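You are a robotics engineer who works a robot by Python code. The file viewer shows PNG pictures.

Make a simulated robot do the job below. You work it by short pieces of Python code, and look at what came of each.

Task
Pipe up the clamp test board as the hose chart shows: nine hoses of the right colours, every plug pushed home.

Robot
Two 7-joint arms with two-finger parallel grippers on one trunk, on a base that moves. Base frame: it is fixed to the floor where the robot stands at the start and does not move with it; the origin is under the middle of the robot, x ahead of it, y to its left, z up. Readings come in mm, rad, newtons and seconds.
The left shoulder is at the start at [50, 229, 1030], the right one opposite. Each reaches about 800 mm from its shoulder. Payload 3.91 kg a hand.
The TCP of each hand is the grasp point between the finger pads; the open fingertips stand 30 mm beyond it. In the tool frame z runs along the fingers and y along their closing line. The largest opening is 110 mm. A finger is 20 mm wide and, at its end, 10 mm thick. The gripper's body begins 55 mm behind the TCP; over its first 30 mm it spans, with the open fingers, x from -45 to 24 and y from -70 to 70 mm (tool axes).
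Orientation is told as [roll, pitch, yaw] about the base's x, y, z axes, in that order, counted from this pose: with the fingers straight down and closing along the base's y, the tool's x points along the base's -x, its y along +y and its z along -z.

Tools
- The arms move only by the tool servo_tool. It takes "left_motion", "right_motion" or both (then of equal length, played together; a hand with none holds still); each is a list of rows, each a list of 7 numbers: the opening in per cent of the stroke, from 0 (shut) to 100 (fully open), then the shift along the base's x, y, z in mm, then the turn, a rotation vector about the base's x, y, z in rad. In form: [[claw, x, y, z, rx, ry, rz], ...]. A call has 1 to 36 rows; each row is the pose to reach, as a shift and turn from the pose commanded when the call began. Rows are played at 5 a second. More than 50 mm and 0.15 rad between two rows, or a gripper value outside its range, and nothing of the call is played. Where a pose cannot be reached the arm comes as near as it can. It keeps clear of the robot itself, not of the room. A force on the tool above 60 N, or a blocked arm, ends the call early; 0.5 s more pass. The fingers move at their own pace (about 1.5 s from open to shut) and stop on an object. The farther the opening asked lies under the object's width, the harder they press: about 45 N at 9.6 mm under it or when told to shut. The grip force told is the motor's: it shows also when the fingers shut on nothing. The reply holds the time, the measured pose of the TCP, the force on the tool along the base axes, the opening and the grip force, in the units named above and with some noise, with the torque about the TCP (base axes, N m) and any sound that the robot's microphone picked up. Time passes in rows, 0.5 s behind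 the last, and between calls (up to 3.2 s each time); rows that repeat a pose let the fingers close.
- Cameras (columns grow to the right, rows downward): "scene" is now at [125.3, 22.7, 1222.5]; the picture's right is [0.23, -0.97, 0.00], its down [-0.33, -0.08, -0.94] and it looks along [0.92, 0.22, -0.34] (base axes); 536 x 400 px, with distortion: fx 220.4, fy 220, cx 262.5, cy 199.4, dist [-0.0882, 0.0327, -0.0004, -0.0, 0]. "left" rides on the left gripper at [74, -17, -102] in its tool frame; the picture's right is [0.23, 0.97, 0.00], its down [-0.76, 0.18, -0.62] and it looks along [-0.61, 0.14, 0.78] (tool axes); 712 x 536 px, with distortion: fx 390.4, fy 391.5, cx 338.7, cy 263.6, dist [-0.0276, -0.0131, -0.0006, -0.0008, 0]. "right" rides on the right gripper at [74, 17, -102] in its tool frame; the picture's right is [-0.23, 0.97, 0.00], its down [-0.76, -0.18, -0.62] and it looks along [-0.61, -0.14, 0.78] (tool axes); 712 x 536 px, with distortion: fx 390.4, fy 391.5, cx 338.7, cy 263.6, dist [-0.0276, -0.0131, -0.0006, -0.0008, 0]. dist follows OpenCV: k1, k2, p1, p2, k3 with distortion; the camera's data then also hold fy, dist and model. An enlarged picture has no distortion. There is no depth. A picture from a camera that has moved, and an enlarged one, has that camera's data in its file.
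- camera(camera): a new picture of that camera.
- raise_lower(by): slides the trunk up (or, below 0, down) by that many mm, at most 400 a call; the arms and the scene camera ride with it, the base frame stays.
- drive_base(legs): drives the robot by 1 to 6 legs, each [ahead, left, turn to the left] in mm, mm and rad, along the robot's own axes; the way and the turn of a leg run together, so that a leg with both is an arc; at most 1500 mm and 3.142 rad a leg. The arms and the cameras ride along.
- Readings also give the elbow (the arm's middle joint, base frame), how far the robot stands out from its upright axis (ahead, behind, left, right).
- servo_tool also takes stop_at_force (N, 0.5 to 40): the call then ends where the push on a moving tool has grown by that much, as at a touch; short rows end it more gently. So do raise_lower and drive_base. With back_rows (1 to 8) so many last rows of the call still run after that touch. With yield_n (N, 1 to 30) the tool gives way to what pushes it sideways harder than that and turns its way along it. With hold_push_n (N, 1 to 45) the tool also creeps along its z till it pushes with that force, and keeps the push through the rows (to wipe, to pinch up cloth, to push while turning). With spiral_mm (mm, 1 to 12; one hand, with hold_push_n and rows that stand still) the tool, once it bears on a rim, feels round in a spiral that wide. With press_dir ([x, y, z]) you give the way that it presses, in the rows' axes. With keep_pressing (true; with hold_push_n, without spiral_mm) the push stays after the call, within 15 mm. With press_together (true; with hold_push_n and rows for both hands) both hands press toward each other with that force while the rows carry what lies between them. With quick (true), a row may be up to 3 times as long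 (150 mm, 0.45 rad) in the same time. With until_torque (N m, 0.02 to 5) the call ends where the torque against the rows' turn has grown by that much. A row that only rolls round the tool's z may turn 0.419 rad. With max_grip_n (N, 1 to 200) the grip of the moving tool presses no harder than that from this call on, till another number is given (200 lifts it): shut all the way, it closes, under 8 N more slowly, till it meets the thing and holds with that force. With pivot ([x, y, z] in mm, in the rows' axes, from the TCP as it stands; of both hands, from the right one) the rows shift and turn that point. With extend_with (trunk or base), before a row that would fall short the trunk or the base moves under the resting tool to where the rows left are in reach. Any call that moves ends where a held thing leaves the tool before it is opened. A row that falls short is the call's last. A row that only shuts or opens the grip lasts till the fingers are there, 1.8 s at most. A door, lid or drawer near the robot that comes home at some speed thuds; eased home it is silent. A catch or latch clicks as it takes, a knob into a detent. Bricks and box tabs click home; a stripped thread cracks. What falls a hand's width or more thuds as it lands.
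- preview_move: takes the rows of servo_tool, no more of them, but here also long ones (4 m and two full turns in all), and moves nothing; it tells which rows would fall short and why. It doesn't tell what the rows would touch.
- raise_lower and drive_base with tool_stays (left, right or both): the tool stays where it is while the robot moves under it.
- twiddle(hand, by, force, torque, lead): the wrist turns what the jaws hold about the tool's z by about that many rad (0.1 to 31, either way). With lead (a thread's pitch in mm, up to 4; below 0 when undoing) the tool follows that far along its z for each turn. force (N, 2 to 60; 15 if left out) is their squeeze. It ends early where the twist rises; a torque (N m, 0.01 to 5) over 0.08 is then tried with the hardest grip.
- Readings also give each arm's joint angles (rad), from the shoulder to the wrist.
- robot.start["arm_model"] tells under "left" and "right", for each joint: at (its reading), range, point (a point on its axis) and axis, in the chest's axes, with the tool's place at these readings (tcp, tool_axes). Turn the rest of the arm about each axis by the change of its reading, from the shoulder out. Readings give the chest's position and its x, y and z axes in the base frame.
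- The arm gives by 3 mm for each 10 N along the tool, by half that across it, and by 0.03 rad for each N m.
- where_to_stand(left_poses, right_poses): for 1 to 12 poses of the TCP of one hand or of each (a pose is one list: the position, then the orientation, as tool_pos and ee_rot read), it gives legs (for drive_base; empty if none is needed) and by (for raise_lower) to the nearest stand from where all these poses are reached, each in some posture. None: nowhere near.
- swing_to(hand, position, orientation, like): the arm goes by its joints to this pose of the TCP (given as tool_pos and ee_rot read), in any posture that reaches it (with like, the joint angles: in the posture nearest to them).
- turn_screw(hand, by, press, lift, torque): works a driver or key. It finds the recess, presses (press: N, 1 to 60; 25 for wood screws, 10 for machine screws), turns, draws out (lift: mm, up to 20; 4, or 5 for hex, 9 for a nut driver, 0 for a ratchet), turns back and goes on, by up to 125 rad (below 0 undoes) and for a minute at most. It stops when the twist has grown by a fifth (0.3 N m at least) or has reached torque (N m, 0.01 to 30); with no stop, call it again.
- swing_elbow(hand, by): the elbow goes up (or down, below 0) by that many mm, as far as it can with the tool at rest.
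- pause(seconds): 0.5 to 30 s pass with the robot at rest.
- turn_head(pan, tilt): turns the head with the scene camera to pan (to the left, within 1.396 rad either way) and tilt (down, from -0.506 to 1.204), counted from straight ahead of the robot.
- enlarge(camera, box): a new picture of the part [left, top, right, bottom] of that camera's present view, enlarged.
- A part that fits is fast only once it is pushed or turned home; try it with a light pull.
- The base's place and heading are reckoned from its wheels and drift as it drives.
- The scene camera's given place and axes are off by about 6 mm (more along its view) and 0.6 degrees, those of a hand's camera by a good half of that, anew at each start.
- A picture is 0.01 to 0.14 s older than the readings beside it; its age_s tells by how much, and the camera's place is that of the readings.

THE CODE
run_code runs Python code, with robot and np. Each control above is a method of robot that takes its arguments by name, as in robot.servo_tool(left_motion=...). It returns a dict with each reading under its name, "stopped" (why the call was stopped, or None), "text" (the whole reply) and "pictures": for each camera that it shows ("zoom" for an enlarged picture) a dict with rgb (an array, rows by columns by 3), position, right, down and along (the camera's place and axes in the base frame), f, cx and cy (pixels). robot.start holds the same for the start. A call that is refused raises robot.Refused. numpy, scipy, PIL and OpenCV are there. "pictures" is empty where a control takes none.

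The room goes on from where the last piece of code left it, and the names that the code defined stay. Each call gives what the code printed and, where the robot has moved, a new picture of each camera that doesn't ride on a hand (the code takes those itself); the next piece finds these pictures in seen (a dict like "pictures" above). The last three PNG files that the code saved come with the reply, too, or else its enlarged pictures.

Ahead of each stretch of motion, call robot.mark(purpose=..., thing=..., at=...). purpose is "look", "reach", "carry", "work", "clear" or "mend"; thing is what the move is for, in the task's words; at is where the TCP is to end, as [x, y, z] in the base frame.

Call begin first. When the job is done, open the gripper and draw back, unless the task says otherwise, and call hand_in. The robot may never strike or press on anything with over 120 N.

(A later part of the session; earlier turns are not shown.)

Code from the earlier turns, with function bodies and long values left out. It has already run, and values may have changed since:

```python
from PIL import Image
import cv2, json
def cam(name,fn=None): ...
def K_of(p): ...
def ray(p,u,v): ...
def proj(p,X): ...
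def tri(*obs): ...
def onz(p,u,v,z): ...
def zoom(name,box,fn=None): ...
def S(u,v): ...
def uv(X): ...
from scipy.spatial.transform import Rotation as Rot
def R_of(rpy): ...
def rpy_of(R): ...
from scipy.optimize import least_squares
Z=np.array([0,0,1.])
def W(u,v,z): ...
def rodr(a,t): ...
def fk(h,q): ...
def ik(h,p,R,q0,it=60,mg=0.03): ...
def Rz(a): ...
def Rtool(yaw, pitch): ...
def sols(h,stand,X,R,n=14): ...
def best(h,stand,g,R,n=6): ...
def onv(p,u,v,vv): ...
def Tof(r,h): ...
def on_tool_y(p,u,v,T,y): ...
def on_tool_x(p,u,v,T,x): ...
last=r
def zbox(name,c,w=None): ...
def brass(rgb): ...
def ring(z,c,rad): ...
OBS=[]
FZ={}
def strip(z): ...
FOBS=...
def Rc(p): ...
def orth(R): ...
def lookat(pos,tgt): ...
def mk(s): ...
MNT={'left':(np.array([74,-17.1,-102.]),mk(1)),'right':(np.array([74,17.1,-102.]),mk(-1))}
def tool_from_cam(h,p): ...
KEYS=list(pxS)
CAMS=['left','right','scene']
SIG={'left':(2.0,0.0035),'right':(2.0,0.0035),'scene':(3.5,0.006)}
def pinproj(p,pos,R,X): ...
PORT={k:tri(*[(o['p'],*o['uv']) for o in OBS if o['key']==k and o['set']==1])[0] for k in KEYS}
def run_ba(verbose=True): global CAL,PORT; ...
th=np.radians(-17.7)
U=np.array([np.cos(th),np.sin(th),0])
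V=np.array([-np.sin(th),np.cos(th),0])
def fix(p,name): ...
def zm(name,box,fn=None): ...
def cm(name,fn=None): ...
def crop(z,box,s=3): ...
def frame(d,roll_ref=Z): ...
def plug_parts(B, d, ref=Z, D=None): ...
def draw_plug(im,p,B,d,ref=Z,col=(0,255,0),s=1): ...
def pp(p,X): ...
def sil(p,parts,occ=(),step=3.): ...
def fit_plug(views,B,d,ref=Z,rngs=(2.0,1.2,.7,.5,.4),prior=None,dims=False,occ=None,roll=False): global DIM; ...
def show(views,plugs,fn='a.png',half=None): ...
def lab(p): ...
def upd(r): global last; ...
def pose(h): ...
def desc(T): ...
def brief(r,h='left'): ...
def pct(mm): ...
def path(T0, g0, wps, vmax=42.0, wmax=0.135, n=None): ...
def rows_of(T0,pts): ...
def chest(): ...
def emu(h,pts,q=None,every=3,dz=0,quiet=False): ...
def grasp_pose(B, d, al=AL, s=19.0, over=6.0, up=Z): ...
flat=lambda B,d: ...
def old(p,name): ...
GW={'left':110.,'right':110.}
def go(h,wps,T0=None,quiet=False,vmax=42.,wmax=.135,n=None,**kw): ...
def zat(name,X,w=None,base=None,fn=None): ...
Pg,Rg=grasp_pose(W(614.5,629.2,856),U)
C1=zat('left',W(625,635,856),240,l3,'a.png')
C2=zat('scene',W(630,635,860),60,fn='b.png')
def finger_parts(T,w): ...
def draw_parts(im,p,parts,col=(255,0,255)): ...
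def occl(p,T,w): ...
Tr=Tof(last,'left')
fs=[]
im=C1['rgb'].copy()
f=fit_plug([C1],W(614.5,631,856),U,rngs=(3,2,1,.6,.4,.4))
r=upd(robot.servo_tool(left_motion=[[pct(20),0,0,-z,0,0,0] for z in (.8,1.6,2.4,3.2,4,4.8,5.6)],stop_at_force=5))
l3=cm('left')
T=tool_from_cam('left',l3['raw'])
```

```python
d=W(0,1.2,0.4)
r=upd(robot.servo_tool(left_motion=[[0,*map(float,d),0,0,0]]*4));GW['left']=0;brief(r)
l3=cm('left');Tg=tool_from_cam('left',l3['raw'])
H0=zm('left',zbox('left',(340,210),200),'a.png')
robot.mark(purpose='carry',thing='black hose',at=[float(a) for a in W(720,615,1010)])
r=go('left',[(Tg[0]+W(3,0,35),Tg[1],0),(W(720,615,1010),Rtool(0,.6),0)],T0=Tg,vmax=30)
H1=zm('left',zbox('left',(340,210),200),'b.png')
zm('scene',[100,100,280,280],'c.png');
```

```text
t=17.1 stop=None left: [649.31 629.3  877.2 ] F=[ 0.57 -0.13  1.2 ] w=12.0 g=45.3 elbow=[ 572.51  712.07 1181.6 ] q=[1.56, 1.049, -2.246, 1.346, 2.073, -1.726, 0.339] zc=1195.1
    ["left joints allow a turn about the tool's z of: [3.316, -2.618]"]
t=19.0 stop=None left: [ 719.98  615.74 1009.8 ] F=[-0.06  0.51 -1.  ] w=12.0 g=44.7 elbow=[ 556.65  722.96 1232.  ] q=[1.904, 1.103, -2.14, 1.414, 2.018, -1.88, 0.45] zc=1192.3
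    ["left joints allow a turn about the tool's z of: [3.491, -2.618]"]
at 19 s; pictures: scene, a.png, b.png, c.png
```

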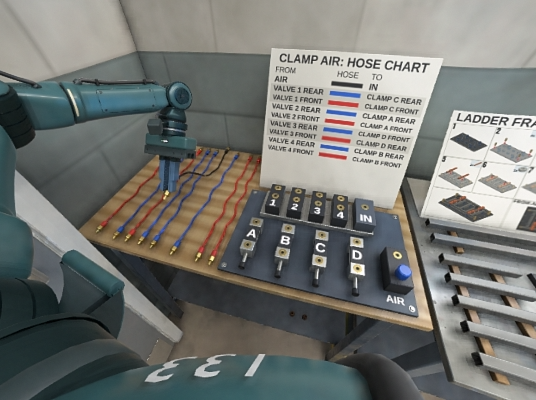

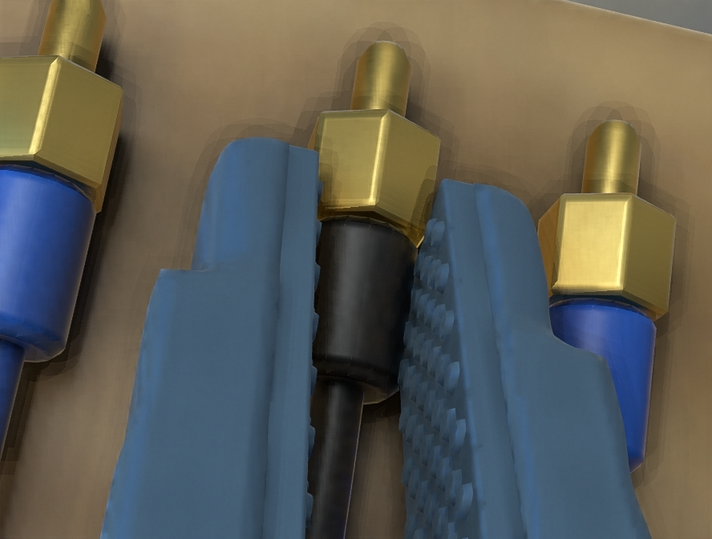

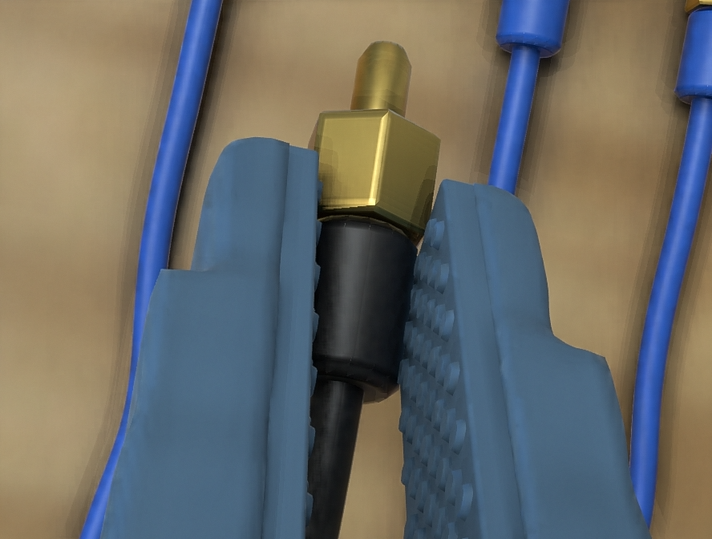

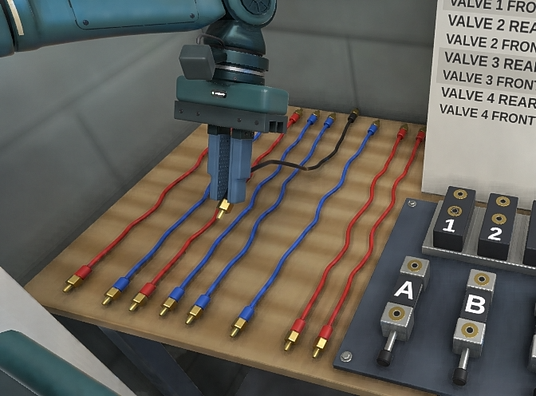

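```python
def nullscan(h,p,R,q=None,steps=(-6,-3,0,3,6,9),dz=0):
    c,Rb=chest();c=c+Z*dz;q=np.array(last[h+'_joint angles']) if q is None else q
    q0,e=ik(h,Rb.T@(p-c),Rb.T@R,q,it=150,mg=0)
    for k in steps:
        q=q0.copy()
        for _ in range(abs(k)):
            pp_,RR,pts,axs=fk(h,q);J=np.vstack([np.cross(axs,pp_-pts).T/300,axs.T]);n=np.linalg.svd(J)[2][-1];n*=np.sign(n[2])*np.sign(k)
            q,e=ik(h,Rb.T@(p-c),Rb.T@R,q+.08*n,mg=0)
        print('  ',k,uv(Rb@fk(h,q)[2][3]+c),q,'%.3f'%e)
    return q0
q=None
for p,R in [(W(790,600,1130),Rtool(0,.25)),(W(820,570,1260),Rtool(0,-.25)),(W(760,400,1300),Rtool(0,-.6))]:
    print(uv(p));q=nullscan('left',p,R,q)
```

```text
[ 790.  600. 1130.]
   -6 [ 551.29  693.9  1315.87] [ 2.33  0.93 -2.38  1.3   2.11 -1.77  0.38] 0.000
   -3 [ 554.41  701.42 1296.58] [ 2.23  0.98 -2.2   1.3   2.02 -1.84  0.42] 0.000
   0 [ 557.9  706.2 1278.3] [ 2.12  1.02 -2.02  1.3   1.94 -1.9   0.45] 0.000
   3 [ 561.69  708.77 1260.96] [ 2.01  1.04 -1.84  1.3   1.87 -1.96  0.47] 0.000
   6 [ 564.64  709.57 1248.26] [ 1.92  1.05 -1.7   1.3   1.81 -2.01  0.49] 0.001
   9 [ 564.71  709.48 1248.35] [ 1.92  1.05 -1.7   1.3   1.81 -2.01  0.49] 0.000
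[ 820.  570. 1260.]
   -6 [ 515.92  697.79 1354.41] [ 2.58  0.92 -2.27  1.39  1.96 -1.62  0.5 ] 0.000
   -3 [ 525.75  703.12 1336.33] [ 2.48  0.96 -2.09  1.39  1.87 -1.7   0.53] 0.000
   0 [ 535.45  705.9  1319.33] [ 2.36  0.99 -1.91  1.39  1.79 -1.77  0.55] 0.000
   3 [ 545.03  706.55 1303.21] [ 2.25  1.01 -1.73  1.39  1.71 -1.83  0.56] 0.000
   6 [ 554.61  705.33 1287.71] [ 2.12  1.01 -1.55  1.39  1.64 -1.9   0.57] 0.000
   9 [ 564.36  702.28 1272.53] [ 2.    1.01 -1.37  1.39  1.56 -1.96  0.57] 0.000
[ 760.  400. 1300.]
   -6 [ 500.75  655.16 1409.24] [ 2.72  0.72 -2.15  1.81  1.86 -1.4   1.1 ] 0.000
   -3 [ 520.31  661.49 1389.32] [ 2.6   0.77 -1.99  1.81  1.79 -1.49  1.12] 0.000
   0 [ 538.71  664.35 1369.47] [ 2.47  0.8  -1.82  1.81  1.71 -1.59  1.14] 0.000
   3 [ 556.21  663.98 1349.73] [ 2.35  0.82 -1.66  1.81  1.64 -1.68  1.15] 0.000
   6 [ 572.82  660.76 1329.98] [ 2.22  0.82 -1.49  1.81  1.58 -1.77  1.15] 0.000
   9 [ 588.75  654.61 1310.02] [ 2.09  0.8  -1.32  1.81  1.51 -1.86  1.15] 0.000
at 19 s; pictures: none, as the robot has not moved
```

```python
robot.mark(purpose='carry',thing='black hose',at=[float(a) for a in W(820,565,1270)])
r=go('left',[(W(790,600,1130),Rtool(0,.25),0),(W(820,565,1270),Rtool(0,-.25),0)],vmax=32)
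zm('scene',[40,0,340,280],'a.png');cm('right','b.png');cm('left','c.png');
```

```text
t=21.9 stop=None left: [ 819.02  563.27 1269.8 ] F=[ 0.76  0.24 -0.7 ] w=12.0 g=44.7 elbow=[ 535.96  702.92 1326.1 ] q=[2.361, 0.972, -1.892, 1.374, 1.792, -1.784, 0.553] zc=1195.3
    ["left joints allow a turn about the tool's z of: [3.491, -2.443]"]
at 23 s; pictures: scene, a.png, b.png, c.png
```

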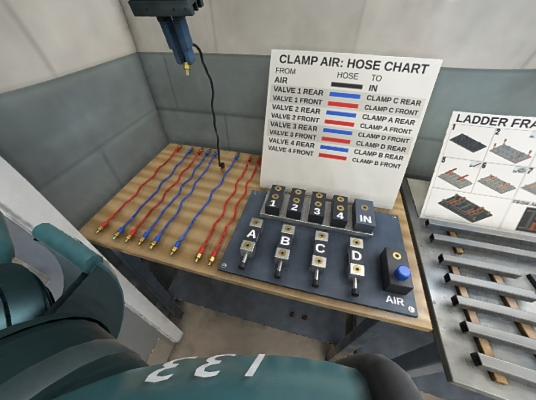

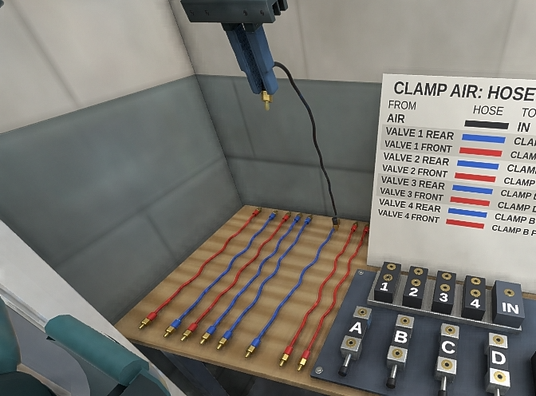

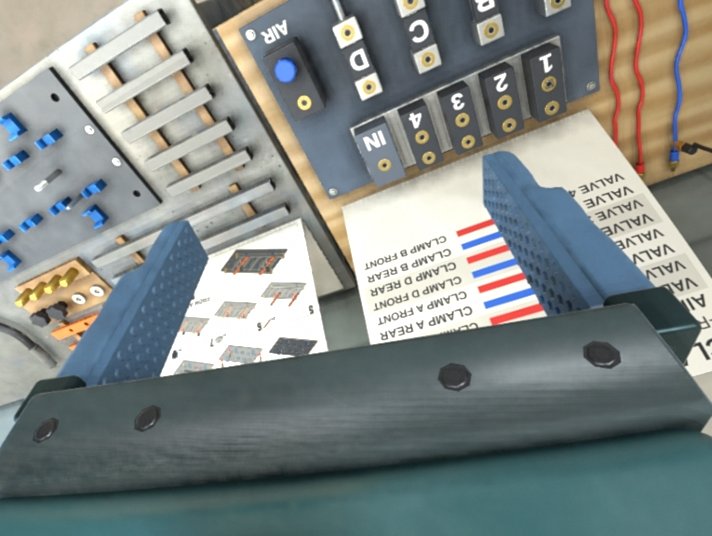

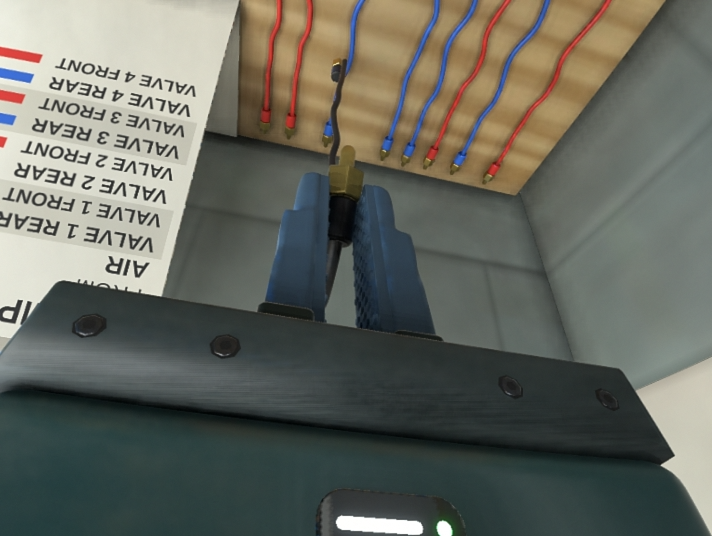

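```python
E1=zm('scene',zbox('scene',(221,160),60),'a.png');E2=zm('left',zbox('left',(338,80),119),'b.png');E3=zm('right',zbox('right',(685,148),80),'c.png')
X,e=tri((cm('scene'),223,166),(cm('left'),336,70),(cm('right'),681,146));print(uv(X),e)
```

```text
[975.81 574.68 884.79] [23.9, 20.6, 37.7]
at 27 s; pictures: a.png, b.png, c.png
```

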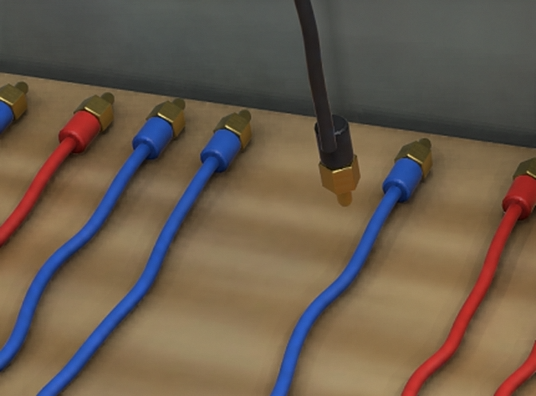

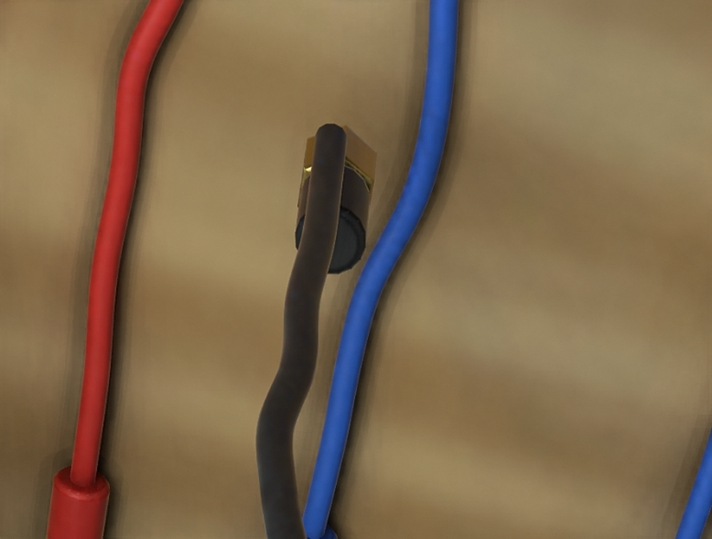

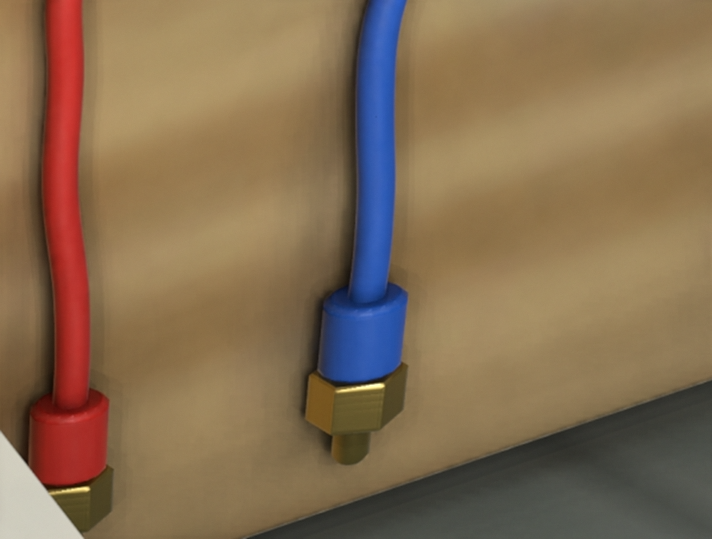

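```python
ims=[]
for i in range(3):
    r=robot.enlarge(camera='scene',box=zbox('scene',(221,160),60));ims.append(r['pictures']['zoom']['rgb']);print(r.get('clock'),r['pictures']['zoom']['age_s'],r['text'][:100])
Image.fromarray(np.hstack(ims)).save('a.png')
E2=zm('left',zbox('left',(338,80),119),'b.png');cm('right','c.png');
```

```text
None 0.083 8.63 times; it has an f, cx and cy of its own
None 0.079 8.63 times; it has an f, cx and cy of its own
None 0.092 8.63 times; it has an f, cx and cy of its own
at 31 s; pictures: a.png, b.png, c.png
```

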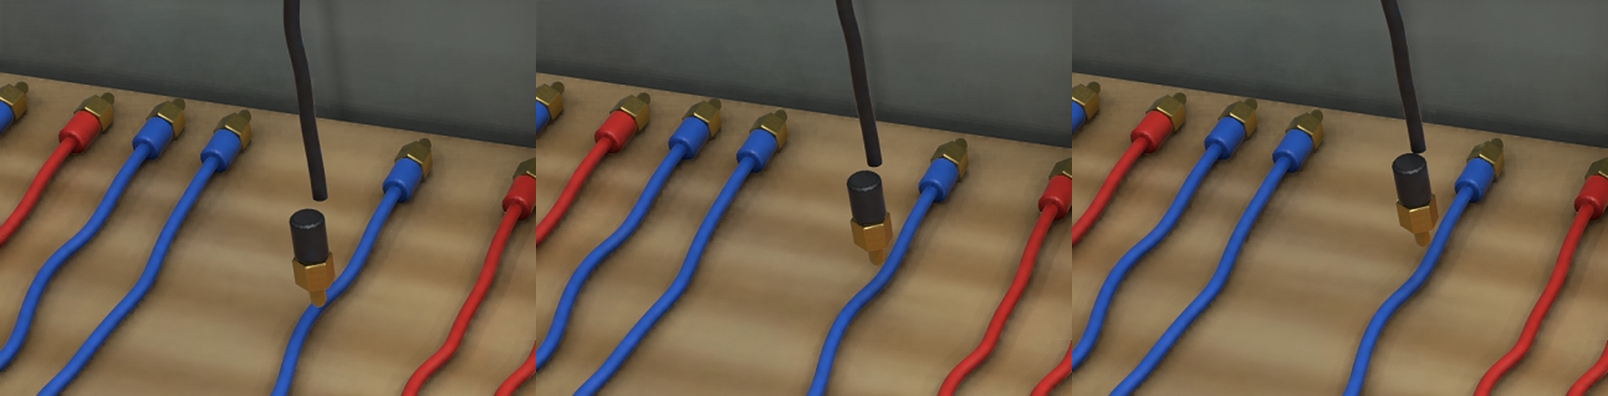

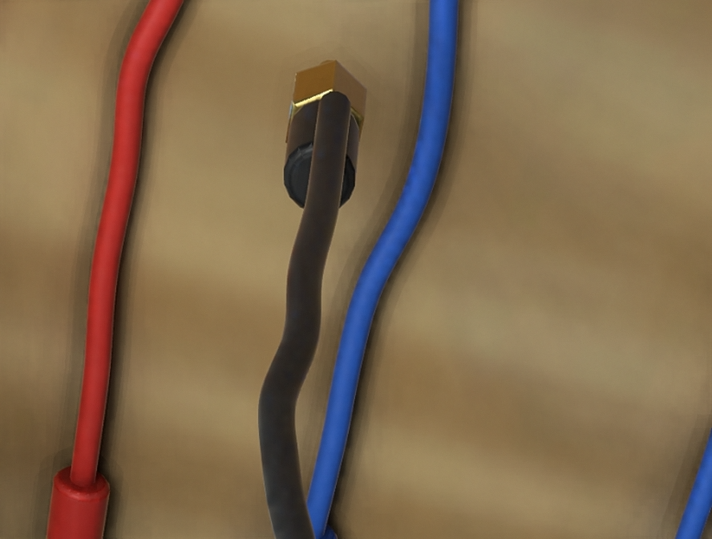

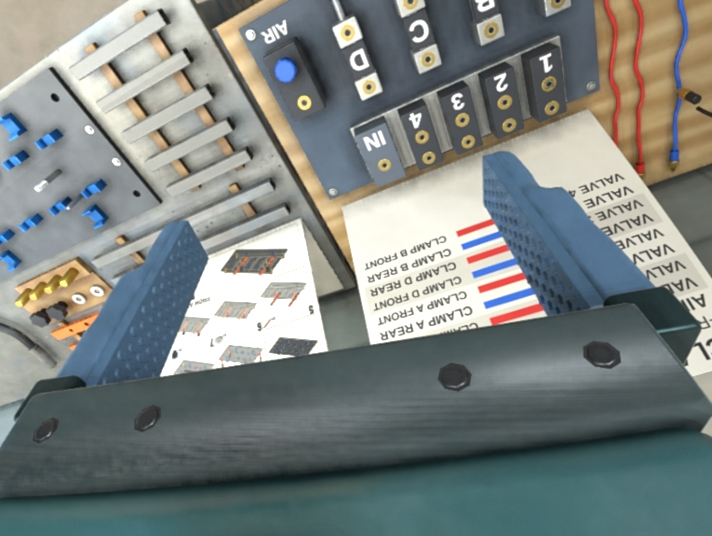

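```python
TL=pose('left');TRr=pose('right');print(desc(TL),desc(TRr))
wl=[(W(775,520,1340),Rtool(-.15,-.45),0),(W(665,250,1350),Rtool(-.45,-.65),0)]
wr=[(W(665,40,1250),Rtool(.05,-.3),85),(W(690,60,1070),Rtool(.35,-.6),60)]
pl=path(TL,0,wl,n=18);pr=path(TRr,110,wr,n=13);pr+= [pr[-1]]*(len(pl)-len(pr))
ql,_,_=emu('left',pl);qr,_,_=emu('right',pr)
print(robot.preview_move(left_motion=rows_of(TL,pl),right_motion=rows_of(TRr,pr))['text'])
Rr_=Rtool(.35,-.6)
for X in (W(765,200,1000),PORT['AIR']+Z*19): nullscan('right',X-24*Rr_[:,2],Rr_,qr,steps=(-3,0,3))
Rl_=Rtool(-.4,-.7)
nullscan('left',PORT['IN']+Z*19-24*Rl_[:,2],Rl_,ql,steps=(-3,0,3));
```

```text
uvz [ 820.62  564.07 1270.58] z [ 0.25  0.   -0.97] y [0. 1. 0.] uvz [ 654.45  136.56 1367.97] z [ 0. -0. -1.] y [0.2  0.98 0.  ]
0 [ 817.64  561.95 1276.  ] elbow [ 537.25  701.44 1327.21] [ 2.37  0.97 -1.89  1.38  1.79 -1.79  0.55] err 0.000
3 [ 786.97  534.62 1330.45] elbow [ 521.74  704.76 1341.44] [ 2.48  0.98 -1.82  1.48  1.81 -1.8   0.57] err 0.000
6 [ 754.15  488.6  1343.37] elbow [ 514.64  706.43 1346.75] [ 2.52  0.98 -1.76  1.64  1.85 -1.74  0.66] err 0.000
9 [ 723.49  429.58 1347.06] elbow [ 517.83  692.95 1361.59] [ 2.53  0.92 -1.72  1.76  1.9  -1.68  0.78] err 0.000
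12 [ 695.28  357.45 1349.17] elbow [ 527.2   661.35 1386.51] [ 2.54  0.78 -1.67  1.82  1.93 -1.59  0.92] err 0.000
15 [ 671.06  274.98 1349.96] elbow [ 537.97  608.42 1415.37] [ 2.53  0.59 -1.64  1.81  1.92 -1.49  1.03] err 0.000
17 [ 665.  250. 1350.] elbow [ 540.33  589.64 1422.85] [ 2.53  0.52 -1.63  1.79  1.91 -1.46  1.06] err 0.000
0 [ 654.75  129.28 1362.85] elbow [ 464.6   -60.71 1413.58] [ 2.37  0.25 -1.6   1.15 -0.9   2.   -2.11] err 0.001
3 [ 659.5    62.57 1304.19] elbow [ 439.52 -143.88 1378.86] [ 2.3   0.55 -1.61  1.53 -1.07  1.8  -2.23] err 0.000
6 [ 668.11   40.1  1222.47] elbow [ 419.92 -195.67 1331.75] [ 2.19  0.76 -1.64  1.87 -1.29  1.53 -2.31] err 0.000
9 [ 680.98   46.86 1128.54] elbow [ 414.64 -221.24 1282.67] [ 2.01  0.87 -1.73  2.09 -1.6   1.21 -2.33] err 0.000
12 [ 690.   60. 1070.] elbow [ 421.87 -225.07 1253.99] [ 1.87  0.88 -1.8   2.15 -1.84  1.03 -2.3 ] err 0.000
15 [ 690.   60. 1070.] elbow [ 421.87 -225.07 1253.99] [ 1.87  0.88 -1.8   2.15 -1.84  1.03 -2.3 ] err 0.000
17 [ 690.   60. 1070.] elbow [ 421.87 -225.07 1253.99] [ 1.87  0.88 -1.8   2.15 -1.84  1.03 -2.3 ] err 0.000
every row is in reach
   -3 [ 533.52  -99.65 1275.58] [ 1.87  0.33 -1.97  1.83 -1.94  0.89 -1.98] 0.000
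   0 [ 535.46 -111.13 1241.39] [ 1.74  0.37 -1.83  1.83 -2.    1.01 -2.04] 0.000
   3 [ 535.71 -117.27 1206.55] [ 1.62  0.39 -1.68  1.83 -2.06  1.12 -2.11] 0.000
   -3 [ 451.79 -210.33 1223.28] [ 1.74  0.79 -2.12  2.06 -2.25  0.75 -2.08] 0.000
   0 [ 443.22 -218.04 1196.08] [ 1.61  0.83 -1.96  2.06 -2.24  0.83 -2.17] 0.000
   3 [ 435.06 -222.22 1169.54] [ 1.47  0.86 -1.8   2.06 -2.24  0.9  -2.24] 0.000
   -3 [ 649.7   417.83 1267.66] [ 1.85  0.01 -2.31  1.45  1.09 -0.72  1.64] 0.000
   0 [ 658.72  437.31 1241.68] [ 1.76  0.09 -2.17  1.45  1.02 -0.82  1.55] 0.000
   3 [ 663.86  453.03 1213.08] [ 1.66  0.14 -2.02  1.45  0.94 -0.92  1.46] 0.000
at 35 s; pictures: scene
```

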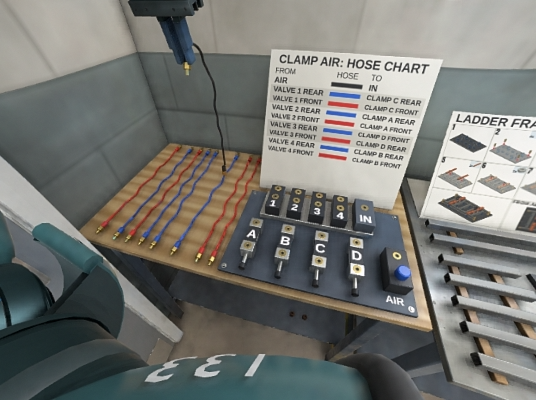

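```python
def go2(wl,wr,nl=None,nr=None,**kw):
    TL=pose('left');TR_=pose('right')
    pl=path(TL,GW['left'],wl,n=nl);pr=path(TR_,GW['right'],wr,n=nr)
    while len(pr)<len(pl): pr.append(pr[-1])
    while len(pl)<len(pr): pl.append(pl[-1])
    r=upd(robot.servo_tool(left_motion=rows_of(TL,pl),right_motion=rows_of(TR_,pr),**kw));GW['left']=pl[-1][2];GW['right']=pr[-1][2]
    brief(r,'left');brief(r,'right');return r
robot.mark(purpose='carry',thing='black hose',at=[float(a) for a in wl[-1][0]])
go2(wl,wr,21,13)
cm('right','a.png');cm('left','b.png');
```

```text
t=39.8 stop=None left: [ 661.23  249.55 1350.7 ] F=[-0.03  0.1   0.  ] w=12.0 g=44.9 elbow=[ 542.74  590.88 1422.6 ] q=[2.527, 0.515, -1.621, 1.789, 1.915, -1.471, 1.068] zc=1195.6
    ["left joints allow a turn about the tool's z of: [4.014, -2.094]", "right joints allow a turn about the tool's z of: [5.411, -0.698]"]
t=39.8 stop=None right: [ 689.69   59.4  1069.8 ] F=[0.16 0.16 0.2 ] w=60.4 g=0.0 elbow=[ 419.91 -223.1  1266.9 ] q=[1.962, 0.866, -1.906, 2.149, -1.815, 0.974, -2.295] zc=1195.6
    ["left joints allow a turn about the tool's z of: [4.014, -2.094]", "right joints allow a turn about the tool's z of: [5.411, -0.698]"]
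at 40 s; pictures: scene, a.png, b.png
```

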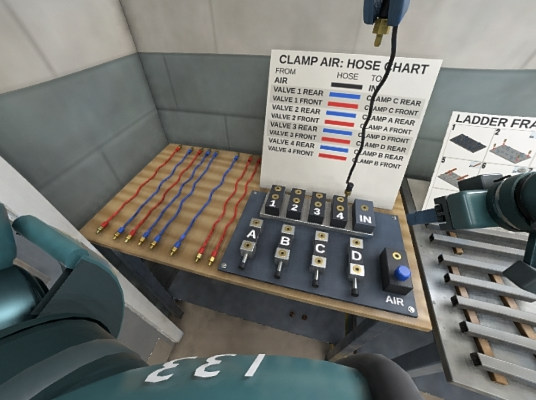

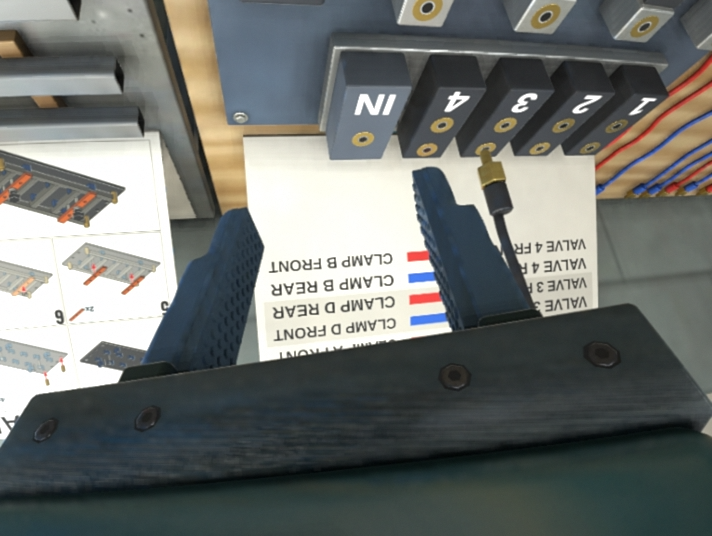

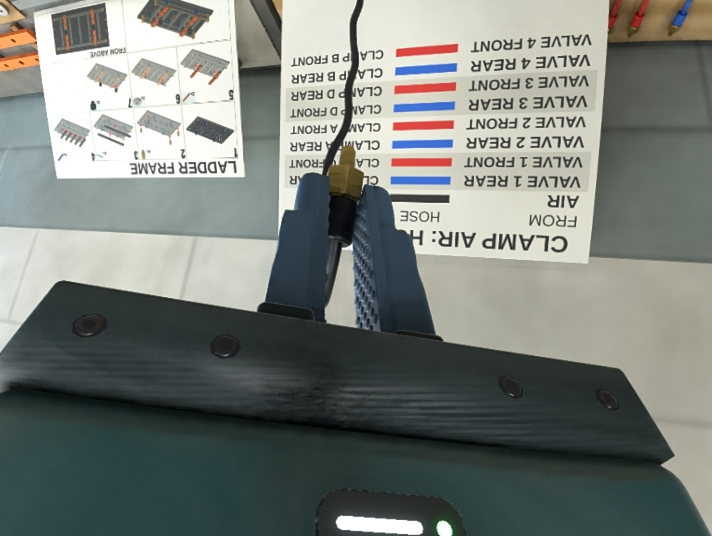

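```python
def track(n=12):
    out=[]
    for i in range(n):
        p=cm('right');f=p['rgb'].astype(float)
        m=((f[...,0]-f[...,2])/(f.sum(2)/3+20)>0.45)&(f[...,1]>f[...,0]*.6);m[:158]=0;m[300:]=0;m[:,:380]=0;m[:,595:]=0
        ys,xs=np.nonzero(m);out.append((xs.mean(),ys.mean()) if len(xs) else (np.nan,np.nan))
    return np.array(out)
print(track().T)
r=upd(robot.pause(seconds=15));print(r['clock'])
print(track().T)
cm('right','a.png');
```

```text
[[508.73 508.58 508.52 508.68 508.49 508.21 511.67 508.74 508.55 508.48 508.34 508.78]
 [188.95 188.95 188.81 188.85 189.03 189.31 186.02 188.84 189.08 189.12 189.24 188.89]]
57.0
[[501.25 500.93 504.63 500.95 501.02 500.95 500.63 500.62 503.38 501.19 501.23 501.05]
 [190.17 190.52 186.65 190.38 190.42 190.3  190.69 190.55 187.55 190.14 190.15 190.22]]
at 57 s; pictures: scene, a.png
```

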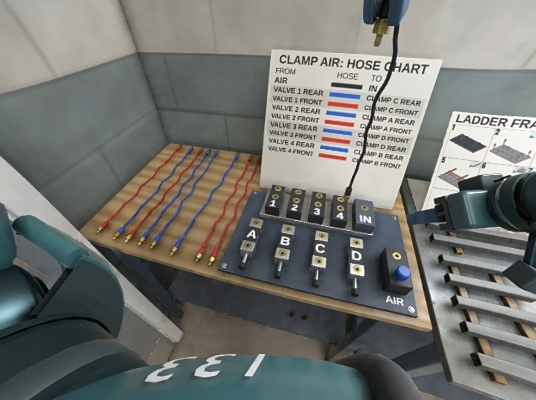

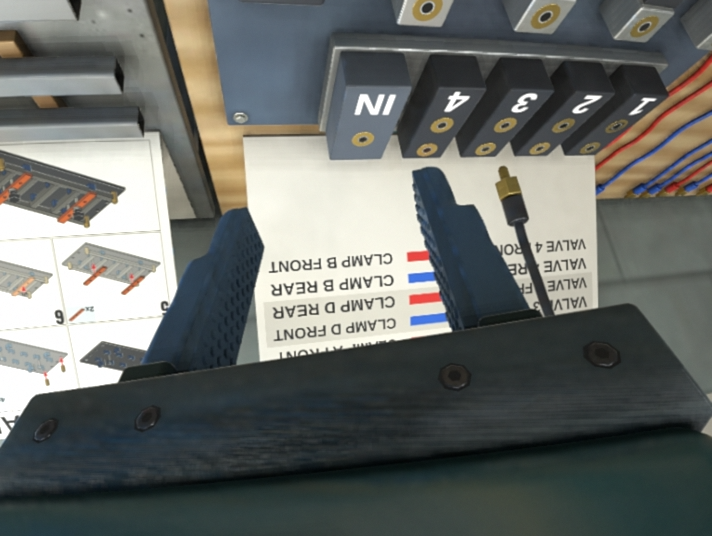

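```python
S_=[]
for i in range(6):
    r=upd(robot.pause(seconds=0.5+0.1*(i%2)))
    a=zm('right',zbox('right',(508,195),119));b=zm('scene',zbox('scene',(348,190),60));S_.append((a,b))
    print(r['clock'],track(1),a['position'],b['position'])
Image.fromarray(np.hstack([cv2.resize(a['rgb'],(356,268)) for a,b in S_[:4]])).save('a.png')
Image.fromarray(S_[-1][0]['rgb']).save('b.png');Image.fromarray(S_[-1][1]['rgb']).save('c.png')
```

```text
57.5 [[500.84 190.48]] [ 559.05 -137.79 1110.03] [ 455.44  156.15 1343.44]
58.1 [[501.13 190.24]] [ 559.05 -137.79 1110.03] [ 455.44  156.15 1343.44]
58.6 [[503.82 187.41]] [ 559.05 -137.79 1110.03] [ 455.44  156.15 1343.44]
59.2 [[500.67 190.72]] [ 559.05 -137.79 1110.03] [ 455.44  156.15 1343.44]
59.7 [[501.07 190.3 ]] [ 559.05 -137.89 1110.03] [ 455.44  156.15 1343.44]
60.3 [[501.08 190.24]] [ 559.05 -137.89 1110.03] [ 455.44  156.15 1343.44]
at 60 s; pictures: scene, a.png, b.png, c.png
```

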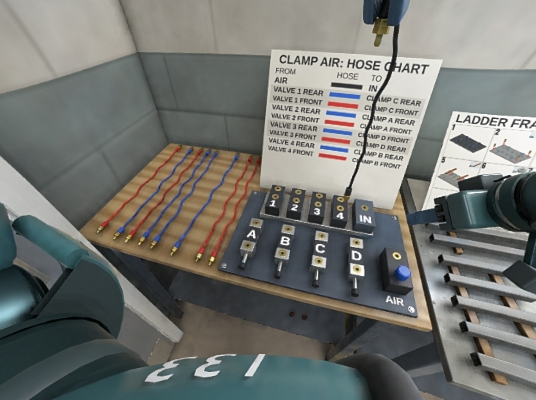

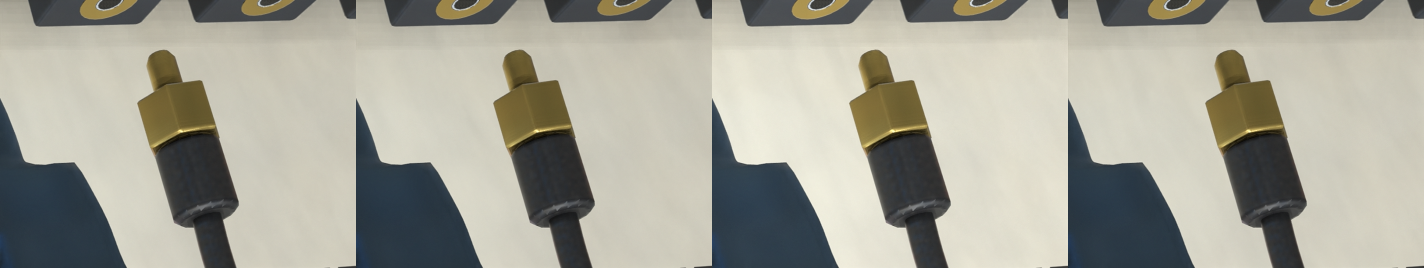

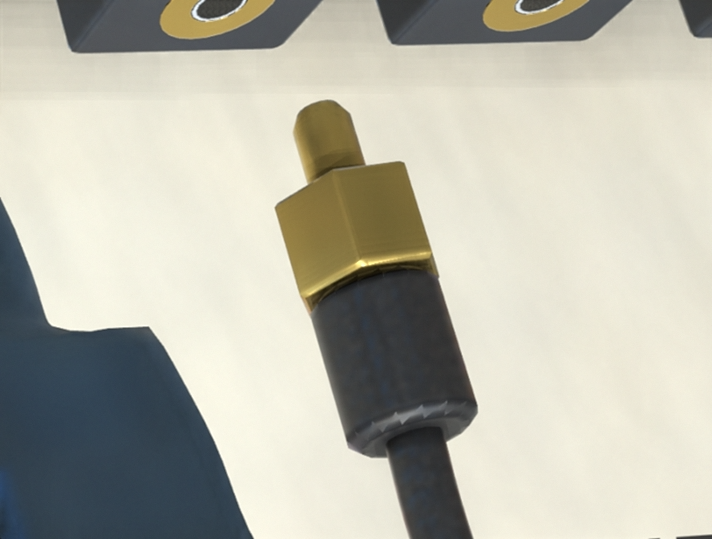

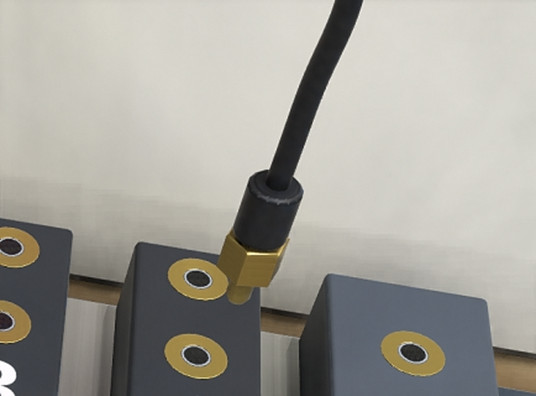

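```python
a,b=S_[-1]
tip=tri((a,320,108),(b,238,297))[0];rear=tri((a,413,430),(b,277,185))[0];d=(rear-tip)/np.linalg.norm(rear-tip);print(uv(tip),uv(rear),np.linalg.norm(rear-tip),uv(d))
ref=a['position']-tip
f=fit_plug([a,b],tip+11*d,d,ref,dims=True,roll=True,rngs=(1.5,1,.7,.5,.4,.3,.3));print(uv(f[0]),uv(f[1]),f[3])
f=fit_plug([a],*f[:3],dims=True,roll=True,rngs=(.5,.4,.3,.3),prior=lambda B,d:(B-f[0])/.3);print(uv(f[0]),uv(f[1]),f[3])
show([a,b],[f],half=25)
def add_ports(name,setid,keys=KEYS,T=None,fn=None):
    base=cm(name);Wd,Hd=base['rgb'].shape[1],base['rgb'].shape[0];tl=[]
    for k in keys:
        if (PORT[k]-base['position'])@base['along']<30: continue
        c=proj(base,PORT[k])
        if not(12<c[0]<Wd-12 and 12<c[1]<Hd-12): continue
        z=zm(name,zbox(name,c));sc=z['f']/((PORT[k]-z['position'])@z['along'])
        e=ring(z,proj(z,PORT[k]),4*sc)
        if e is None: continue
        t=np.arange(36)*np.pi/18;q=pp(z,PORT[k]+8.9*(np.outer(np.cos(t),U)+np.outer(np.sin(t),V)));e0=cv2.fitEllipse(q.astype(np.float32))
        ok=abs(e[1][0]/e0[1][0]-1)<.08 and abs(e[1][1]/e0[1][1]-1)<.08
        u_=np.array(e[0])+proj(z,PORT[k])-np.array(e0[0])
        print(k,ok,uv(onz(z,*u_,PORT[k][2])-PORT[k])[:2],np.array(e[1])/e0[1])
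        if ok: OBS.append(dict(cam=name,key=k,p=z['raw'],uv=u_,set=setid))
add_ports('right',2);add_ports('scene',2)
```

```text
[777.52 198.84 982.37] [ 778.17  199.08 1022.24] 39.883998383006166 [0.02 0.01 1.  ]
{'ls': np.float64(12.577118218305841), 'rs': np.float64(3.0296845240130197), 'lh': np.float64(10.661011817286232), 'af': np.float64(13.463567750272954), 'lv': np.float64(17.23694424276534), 'rv': np.float64(6.626226641265114)}
[778.65 199.19 993.31] [0. 0. 1.] 0.038319978806344066
{'ls': np.float64(11.35511606941822), 'rs': np.float64(3.060885884805959), 'lh': np.float64(11.519814081218676), 'af': np.float64(13.644619171032732), 'lv': np.float64(17.84906477960724), 'rv': np.float64(6.639928492991236)}
[778.7  199.22 993.42] [0. 0. 1.] 0.005973503716326542
BR True [ 0.74 -1.27] [1.07 1.05]
CR True [ 0.97 -0.85] [1.06 1.05]
1F True [-0.2  -2.49] [1.07 1.05]
1R True [-0.53 -2.71] [1.07 1.05]
2F True [ 0.02 -1.93] [1.08 1.05]
2R False [-0.33 -2.14] [1.09 1.06]
3F True [ 0.26 -1.53] [1.08 1.06]
3R False [ 0.02 -1.57] [1.08 1.06]
4F True [ 0.42 -1.19] [1.07 1.06]
4R False [ 0.23 -1.18] [1.08 1.06]
IN True [ 0.51 -0.87] [1.05 1.05]
AF True [-0.18  0.01] [1.07 1.05]
AR True [0.02 0.14] [1.07 1.06]
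BF True [-0.13  0.19] [1.06 1.05]
BR True [-0.01  0.02] [1.07 1.05]
CF True [-0.18  0.42] [1.05 1.04]
CR True [0.08 0.25] [1.06 1.05]
DF True [0.02 0.31] [1.04 1.03]
DR True [-0.02  0.2 ] [1.05 1.04]
AIR True [-0.09  0.28] [1.07 1.05]
1F False [-0.06  0.09] [1.1  1.08]
1R False [-0.09  0.01] [1.1  1.08]
2F False [0.08 0.2 ] [1.1  1.07]
2R False [-0.05  0.14] [1.1  1.08]
3F False [-0.11  0.12] [1.08 1.08]
3R False [0.21 0.16] [1.09 1.07]
4F False [-0.01  0.19] [1.1  1.08]
IN True [-0.14  0.14] [1.05 1.04]
at 60 s; pictures: a.png
```

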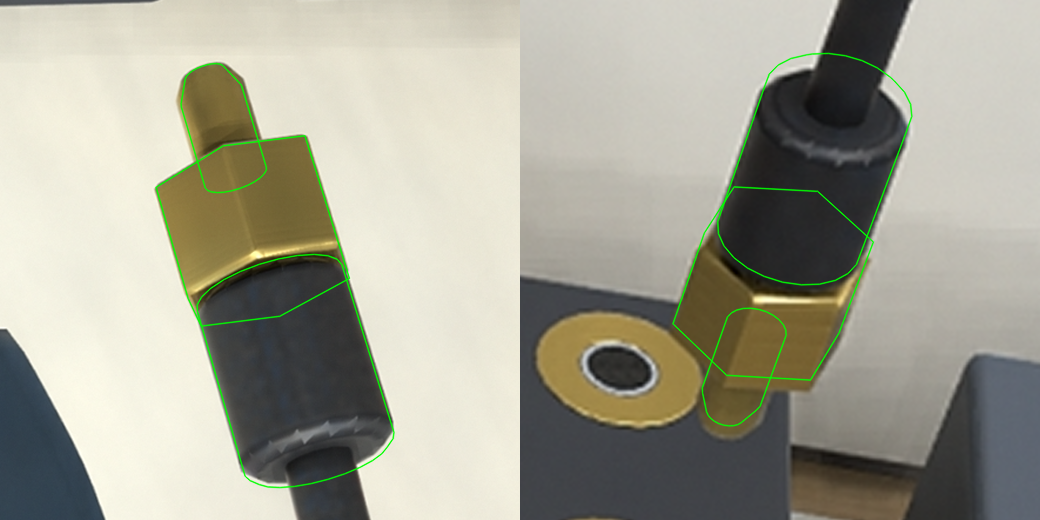

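```python
DIM=dict(ls=12.,rs=3.,lh=11.,af=13.5,lv=17.2,rv=6.6)
import inspect
def run_ba(verbose=True):
    global CAL,PORT,VOFF
    views=sorted({(o['cam'],o['set']) for o in OBS},key=str); vi={v:i for i,v in enumerate(views)}
    n0=18;n1=n0+3;n2=n1+6*len(views)
    for o in OBS:
        if o.get('R') is None:o['R']=orth(Rc(o['p']))
    RR=np.array([o['R'] for o in OBS]);PP=np.array([o['p']['position'] for o in OBS]);FF=np.array([o['p']['f'] for o in OBS]);CC=np.array([[o['p']['cx'],o['p']['cy']] for o in OBS]);UV=np.array([o['uv'] for o in OBS])
    ci=np.array([CAMS.index(o['cam']) for o in OBS]);vj=np.array([vi[o['cam'],o['set']] for o in OBS]);ki=np.array([KEYS.index(o['key']) for o in OBS]);s0_=np.array([o['set']==0 for o in OBS])
    vsig=np.array([[.3,.3,.3,1.2,1.2,1.2] if v[0]=='scene' else [.8,.8,.8,2,2,2] for v in views])
    def res(x):
        cx=x[:18].reshape(3,6);CR=Rot.from_rotvec(cx[:,3:]/1000).as_matrix()
        b=x[n0:n1]; Rb=Rz(b[2]/1000); vs=x[n1:n2].reshape(-1,6); Xs=x[n2:].reshape(-1,3); Rv=Rot.from_rotvec(vs[:,3:]/1000).as_matrix()
        pos=PP+np.einsum('nij,nj->ni',RR,cx[ci,:3])+vs[vj,:3];R=Rv[vj]@RR@CR[ci]
        pos[s0_]=pos[s0_]@Rb.T+np.array([b[0],b[1],0]);R[s0_]=Rb@R[s0_]
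        c=np.einsum('nji,nj->ni',R,Xs[ki]-pos);r=list(((FF[:,None]*c[:,:2]/c[:,2:]+CC-UV)/.7).ravel())
        for h,s,xx,px in FOBS:
            i=CAMS.index(h);r+=list((pinproj(FZ[h,s],MNT[h][0]+MNT[h][1]@cx[i,:3],MNT[h][1]@CR[i],np.array([xx*.97,55.5*s,30]))-px)/7)
        for i,c in enumerate(CAMS):
            r+=list(x[6*i:6*i+3]/(SIG[c][0]*np.array([1,1,1.6])))+list(x[6*i+3:6*i+6]/1000/SIG[c][1])
        r+=list(b/15)+list((vs/vsig).ravel())
        for grp in ([k for k in KEYS if k[0] in 'ABCD' and k!='AIR'],[k for k in KEYS if k[0] in '1234']):
            zz=np.array([Xs[KEYS.index(k),2] for k in grp]); r+=list((zz-zz.mean())/0.1)
        for k1,k2,L in (('AF','DF',255),('AR','DR',255),('1F','4F',180),('1R','4R',180)): r.append((np.linalg.norm(Xs[KEYS.index(k1)]-Xs[KEYS.index(k2)])-L)/.5)
        return np.array(r)
    x0=np.r_[np.zeros(n2),np.concatenate([PORT[k] for k in KEYS])]
    s=least_squares(res,x0,loss='soft_l1',f_scale=2.0);x=s.x
    CAL={c:(x[6*i:6*i+3],Rot.from_rotvec(x[6*i+3:6*i+6]/1000).as_matrix()) for i,c in enumerate(CAMS)}
    PORT={k:x[n2+3*i:n2+3*i+3] for i,k in enumerate(KEYS)};VOFF=dict(zip(views,x[n1:n2].reshape(-1,6)))
    sd=np.sqrt(np.diag(np.linalg.inv(s.jac.T@s.jac)))
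    print('cost',s.cost,'rms',np.sqrt(np.mean(res(x)[:2*len(OBS)]**2)));print(x[:18].reshape(3,6),x[n0:n1])
    if verbose: print(views,x[n1:n2].reshape(-1,6))
    for k in ('AF','DF','1R','4R','IN','AIR'): i=KEYS.index(k);print(k,uv(PORT[k]),sd[n2+3*i:n2+3*i+3])
run_ba()
def refix(p): q=fix(dict(p['raw'],rgb=p['rgb']),p['cam']);return q
a,b=refix(a),refix(b)
f=fit_plug([a,b],*f[:3],roll=True,rngs=(2,1,.7,.5,.4));print(uv(f[0]),uv(f[1]),f[3]);HB=f[0]
Rg=Rtool(.4,-np.radians(35));hd=Rz(th+.4)[:,0]
Pg=HB+17*Z+9*hd-30*Rg[:,2]+10*Rg[:,0]
robot.mark(purpose='reach',thing='black hose, hanging plug',at=[float(a) for a in Pg])
r=go('right',[(Pg-hd*55+Z*18,Rg,44),(Pg,Rg,34)],vmax=28)
rb=cm('right');T=tool_from_cam('right',rb['raw']);print(uv(T[0]-Pg))
a=zat('right',HB+10*Z,200,rb,'a.png');b=zat('scene',HB+10*Z,60,fn='b.png')
```

```text
cost 17.47010705048281 rms 0.17768732356917458
[[ -1.38   0.45  -1.94  -5.69   2.14  -0.34]
 [  2.32  -3.05   2.72  -0.2   -2.03   5.25]
 [  4.81  -7.91  11.44  -4.11 -16.08   0.77]] [-3.84  1.52 -8.18]
[('left', 1), ('right', 0), ('right', 1), ('right', 2), ('scene', 0), ('scene', 1), ('scene', 2)] [[ 0.11  0.38  0.18  0.9  -2.08  0.24]
 [-0.09 -0.15 -0.05 -0.44  0.32 -0.54]
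 [ 0.06 -0.11 -0.09 -0.28  0.45 -0.16]
 [-0.37  0.09 -0.17  0.9  -0.62 -0.32]
 [ 0.01  0.02 -0.    0.3   0.33  0.22]
 [ 0.05 -0.04 -0.02 -0.04 -0.04  0.13]
 [-0.02 -0.01  0.05 -0.09 -0.05  0.08]]
AF [662.45 403.59 893.72] [0.85 0.71 0.78]
DF [662.47 148.6  893.74] [0.79 0.67 0.78]
1R [862.44 373.6  909.71] [0.92 0.86 0.85]
4R [862.52 193.63 909.73] [0.89 0.81 0.85]
IN [845.49 128.58 909.81] [0.9  0.78 0.88]
AIR [715.52  58.69 899.91] [0.85 0.74 0.92]
[778.64 199.21 993.89] [0. 0. 1.] 0.039628176881278676
t=62.8 stop=None right: [ 761.91  191.62 1027.4 ] F=[ 0.19 -0.26  0.4 ] w=33.8 g=0.1 elbow=[ 530.8  -110.76 1258.9 ] q=[1.815, 0.37, -1.887, 1.796, -1.923, 0.909, -2.126] zc=1193.5
    ["right joints allow a turn about the tool's z of: [5.934, -1.047]"]
[-1.55  0.09 -0.83]
at 63 s; pictures: scene, a.png, b.png
```

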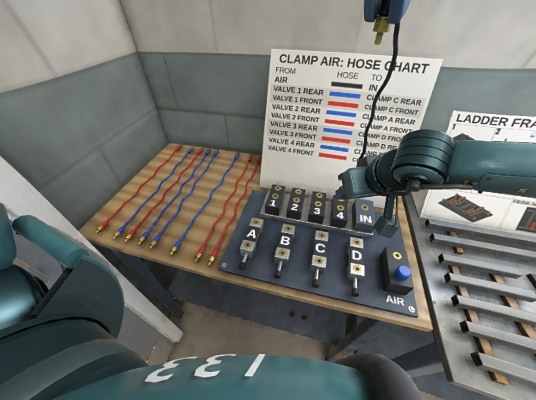

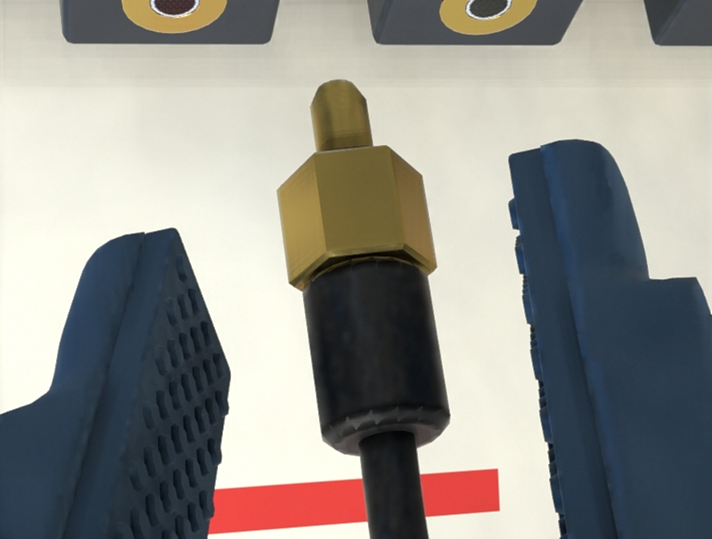

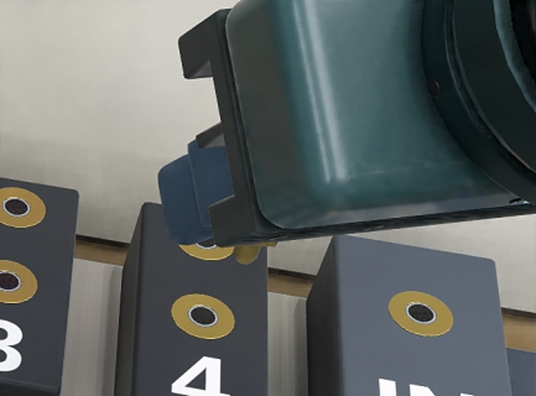

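```python
f=fit_plug([a],HB,Z,f[2],roll=True,rngs=(2.5,1.5,1,.6,.4,.3));print(uv(f[0]),uv(f[1]),f[3],T[1].T@(f[0]-T[0]))
r=upd(robot.servo_tool(right_motion=[[pct(g),0,0,0,0,0,0] for g in (24,16,0,0,0)]));GW['right']=0;brief(r,'right')
def inhand(h,B0,d0,fn='a.png',extra=(),verbose=True):
    # B0,d0 in tool frame; fit from the hand camera alone, centred between the pads
    base=cm(h);T=tool_from_cam(h,base['raw']);z=zat(h,T[0]+T[1]@(B0+8*d0),180,base)
    w=last[h+'_gripper_width']
    pr=lambda B,d: np.array([(T[1][:,1]@(B+18*d-T[0]))/.15,(T[1][:,1]@d)/.02])
    vs=[z]+list(extra);oc=[occl(p,T,w) for p in vs]
    best=None
    for dd in (0,-2.5,2.5):
        Bi=T[0]+T[1]@B0;Bi=Bi+dd*(Bi-z['position'])/np.linalg.norm(Bi-z['position'])
        f=fit_plug(vs,Bi,T[1]@d0,T[1][:,0],prior=pr,occ=oc,roll=True,rngs=(2,1.3,.8,.5,.4,.3))
        if verbose: print('  ',T[1].T@(f[0]-T[0]),'ang %.1f'%np.degrees(np.arctan2(-(T[1].T@f[1])[0],-(T[1].T@f[1])[2])),'tip',T[1].T@(f[0]-12*f[1]-T[0]),'%.3f'%f[3])
        if best is None or f[3]<best[3]: best=f
    show(vs,[best],fn,half=24)
    return T[1].T@(best[0]-T[0]),T[1].T@best[1]
def nominal(beta,s,over):
    d=np.array([-np.sin(beta),0,-np.cos(beta)]);fw=np.array([-np.cos(beta),0,np.sin(beta)])
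    return np.array([-10,0,30.])-over*fw-s*d,d
print(nominal(np.radians(35),17,9),nominal(np.radians(40),19,6))
HR=inhand('right',*nominal(np.radians(35),17,9),'a.png')
HL=inhand('left',*nominal(np.radians(40),18,6),'b.png')
zm('scene',[340,0,420,60],'c.png');
```

```text
[776.59 199.41 994.6 ] [-0.04 -0.01  1.  ] 0.027110575243478426 [ 6.67  0.16 37.24]
t=64.6 stop=None right: [ 762.79  191.16 1029.4 ] F=[-0.58 -1.13  0.3 ] w=12.5 g=44.7 elbow=[ 531.47 -110.87 1260.2 ] q=[1.817, 0.372, -1.887, 1.796, -1.922, 0.909, -2.126] zc=1193.5
    ["right joints allow a turn about the tool's z of: [5.934, -1.047]"]
(array([ 7.12,  0.  , 38.76]), array([-0.57,  0.  , -0.82])) (array([ 6.81,  0.  , 40.7 ]), array([-0.64,  0.  , -0.77]))
   [ 8.09 -0.02 36.2 ] ang 31.2 tip [14.3  -0.05 46.47] 0.064
   [ 8.48  0.04 35.48] ang 30.2 tip [14.51  0.04 45.85] 0.042
   [ 7.59 -0.06 37.07] ang 32.8 tip [14.09 -0.15 47.16] 0.068
   [ 7.55 -0.07 39.11] ang 35.1 tip [14.45 -0.09 48.93] 0.059
   [ 7.6  -0.08 38.99] ang 35.1 tip [14.5  -0.11 48.8 ] 0.059
   [ 7.44 -0.03 39.38] ang 35.2 tip [14.36 -0.05 49.18] 0.054
at 65 s; pictures: scene, a.png, b.png, c.png
```

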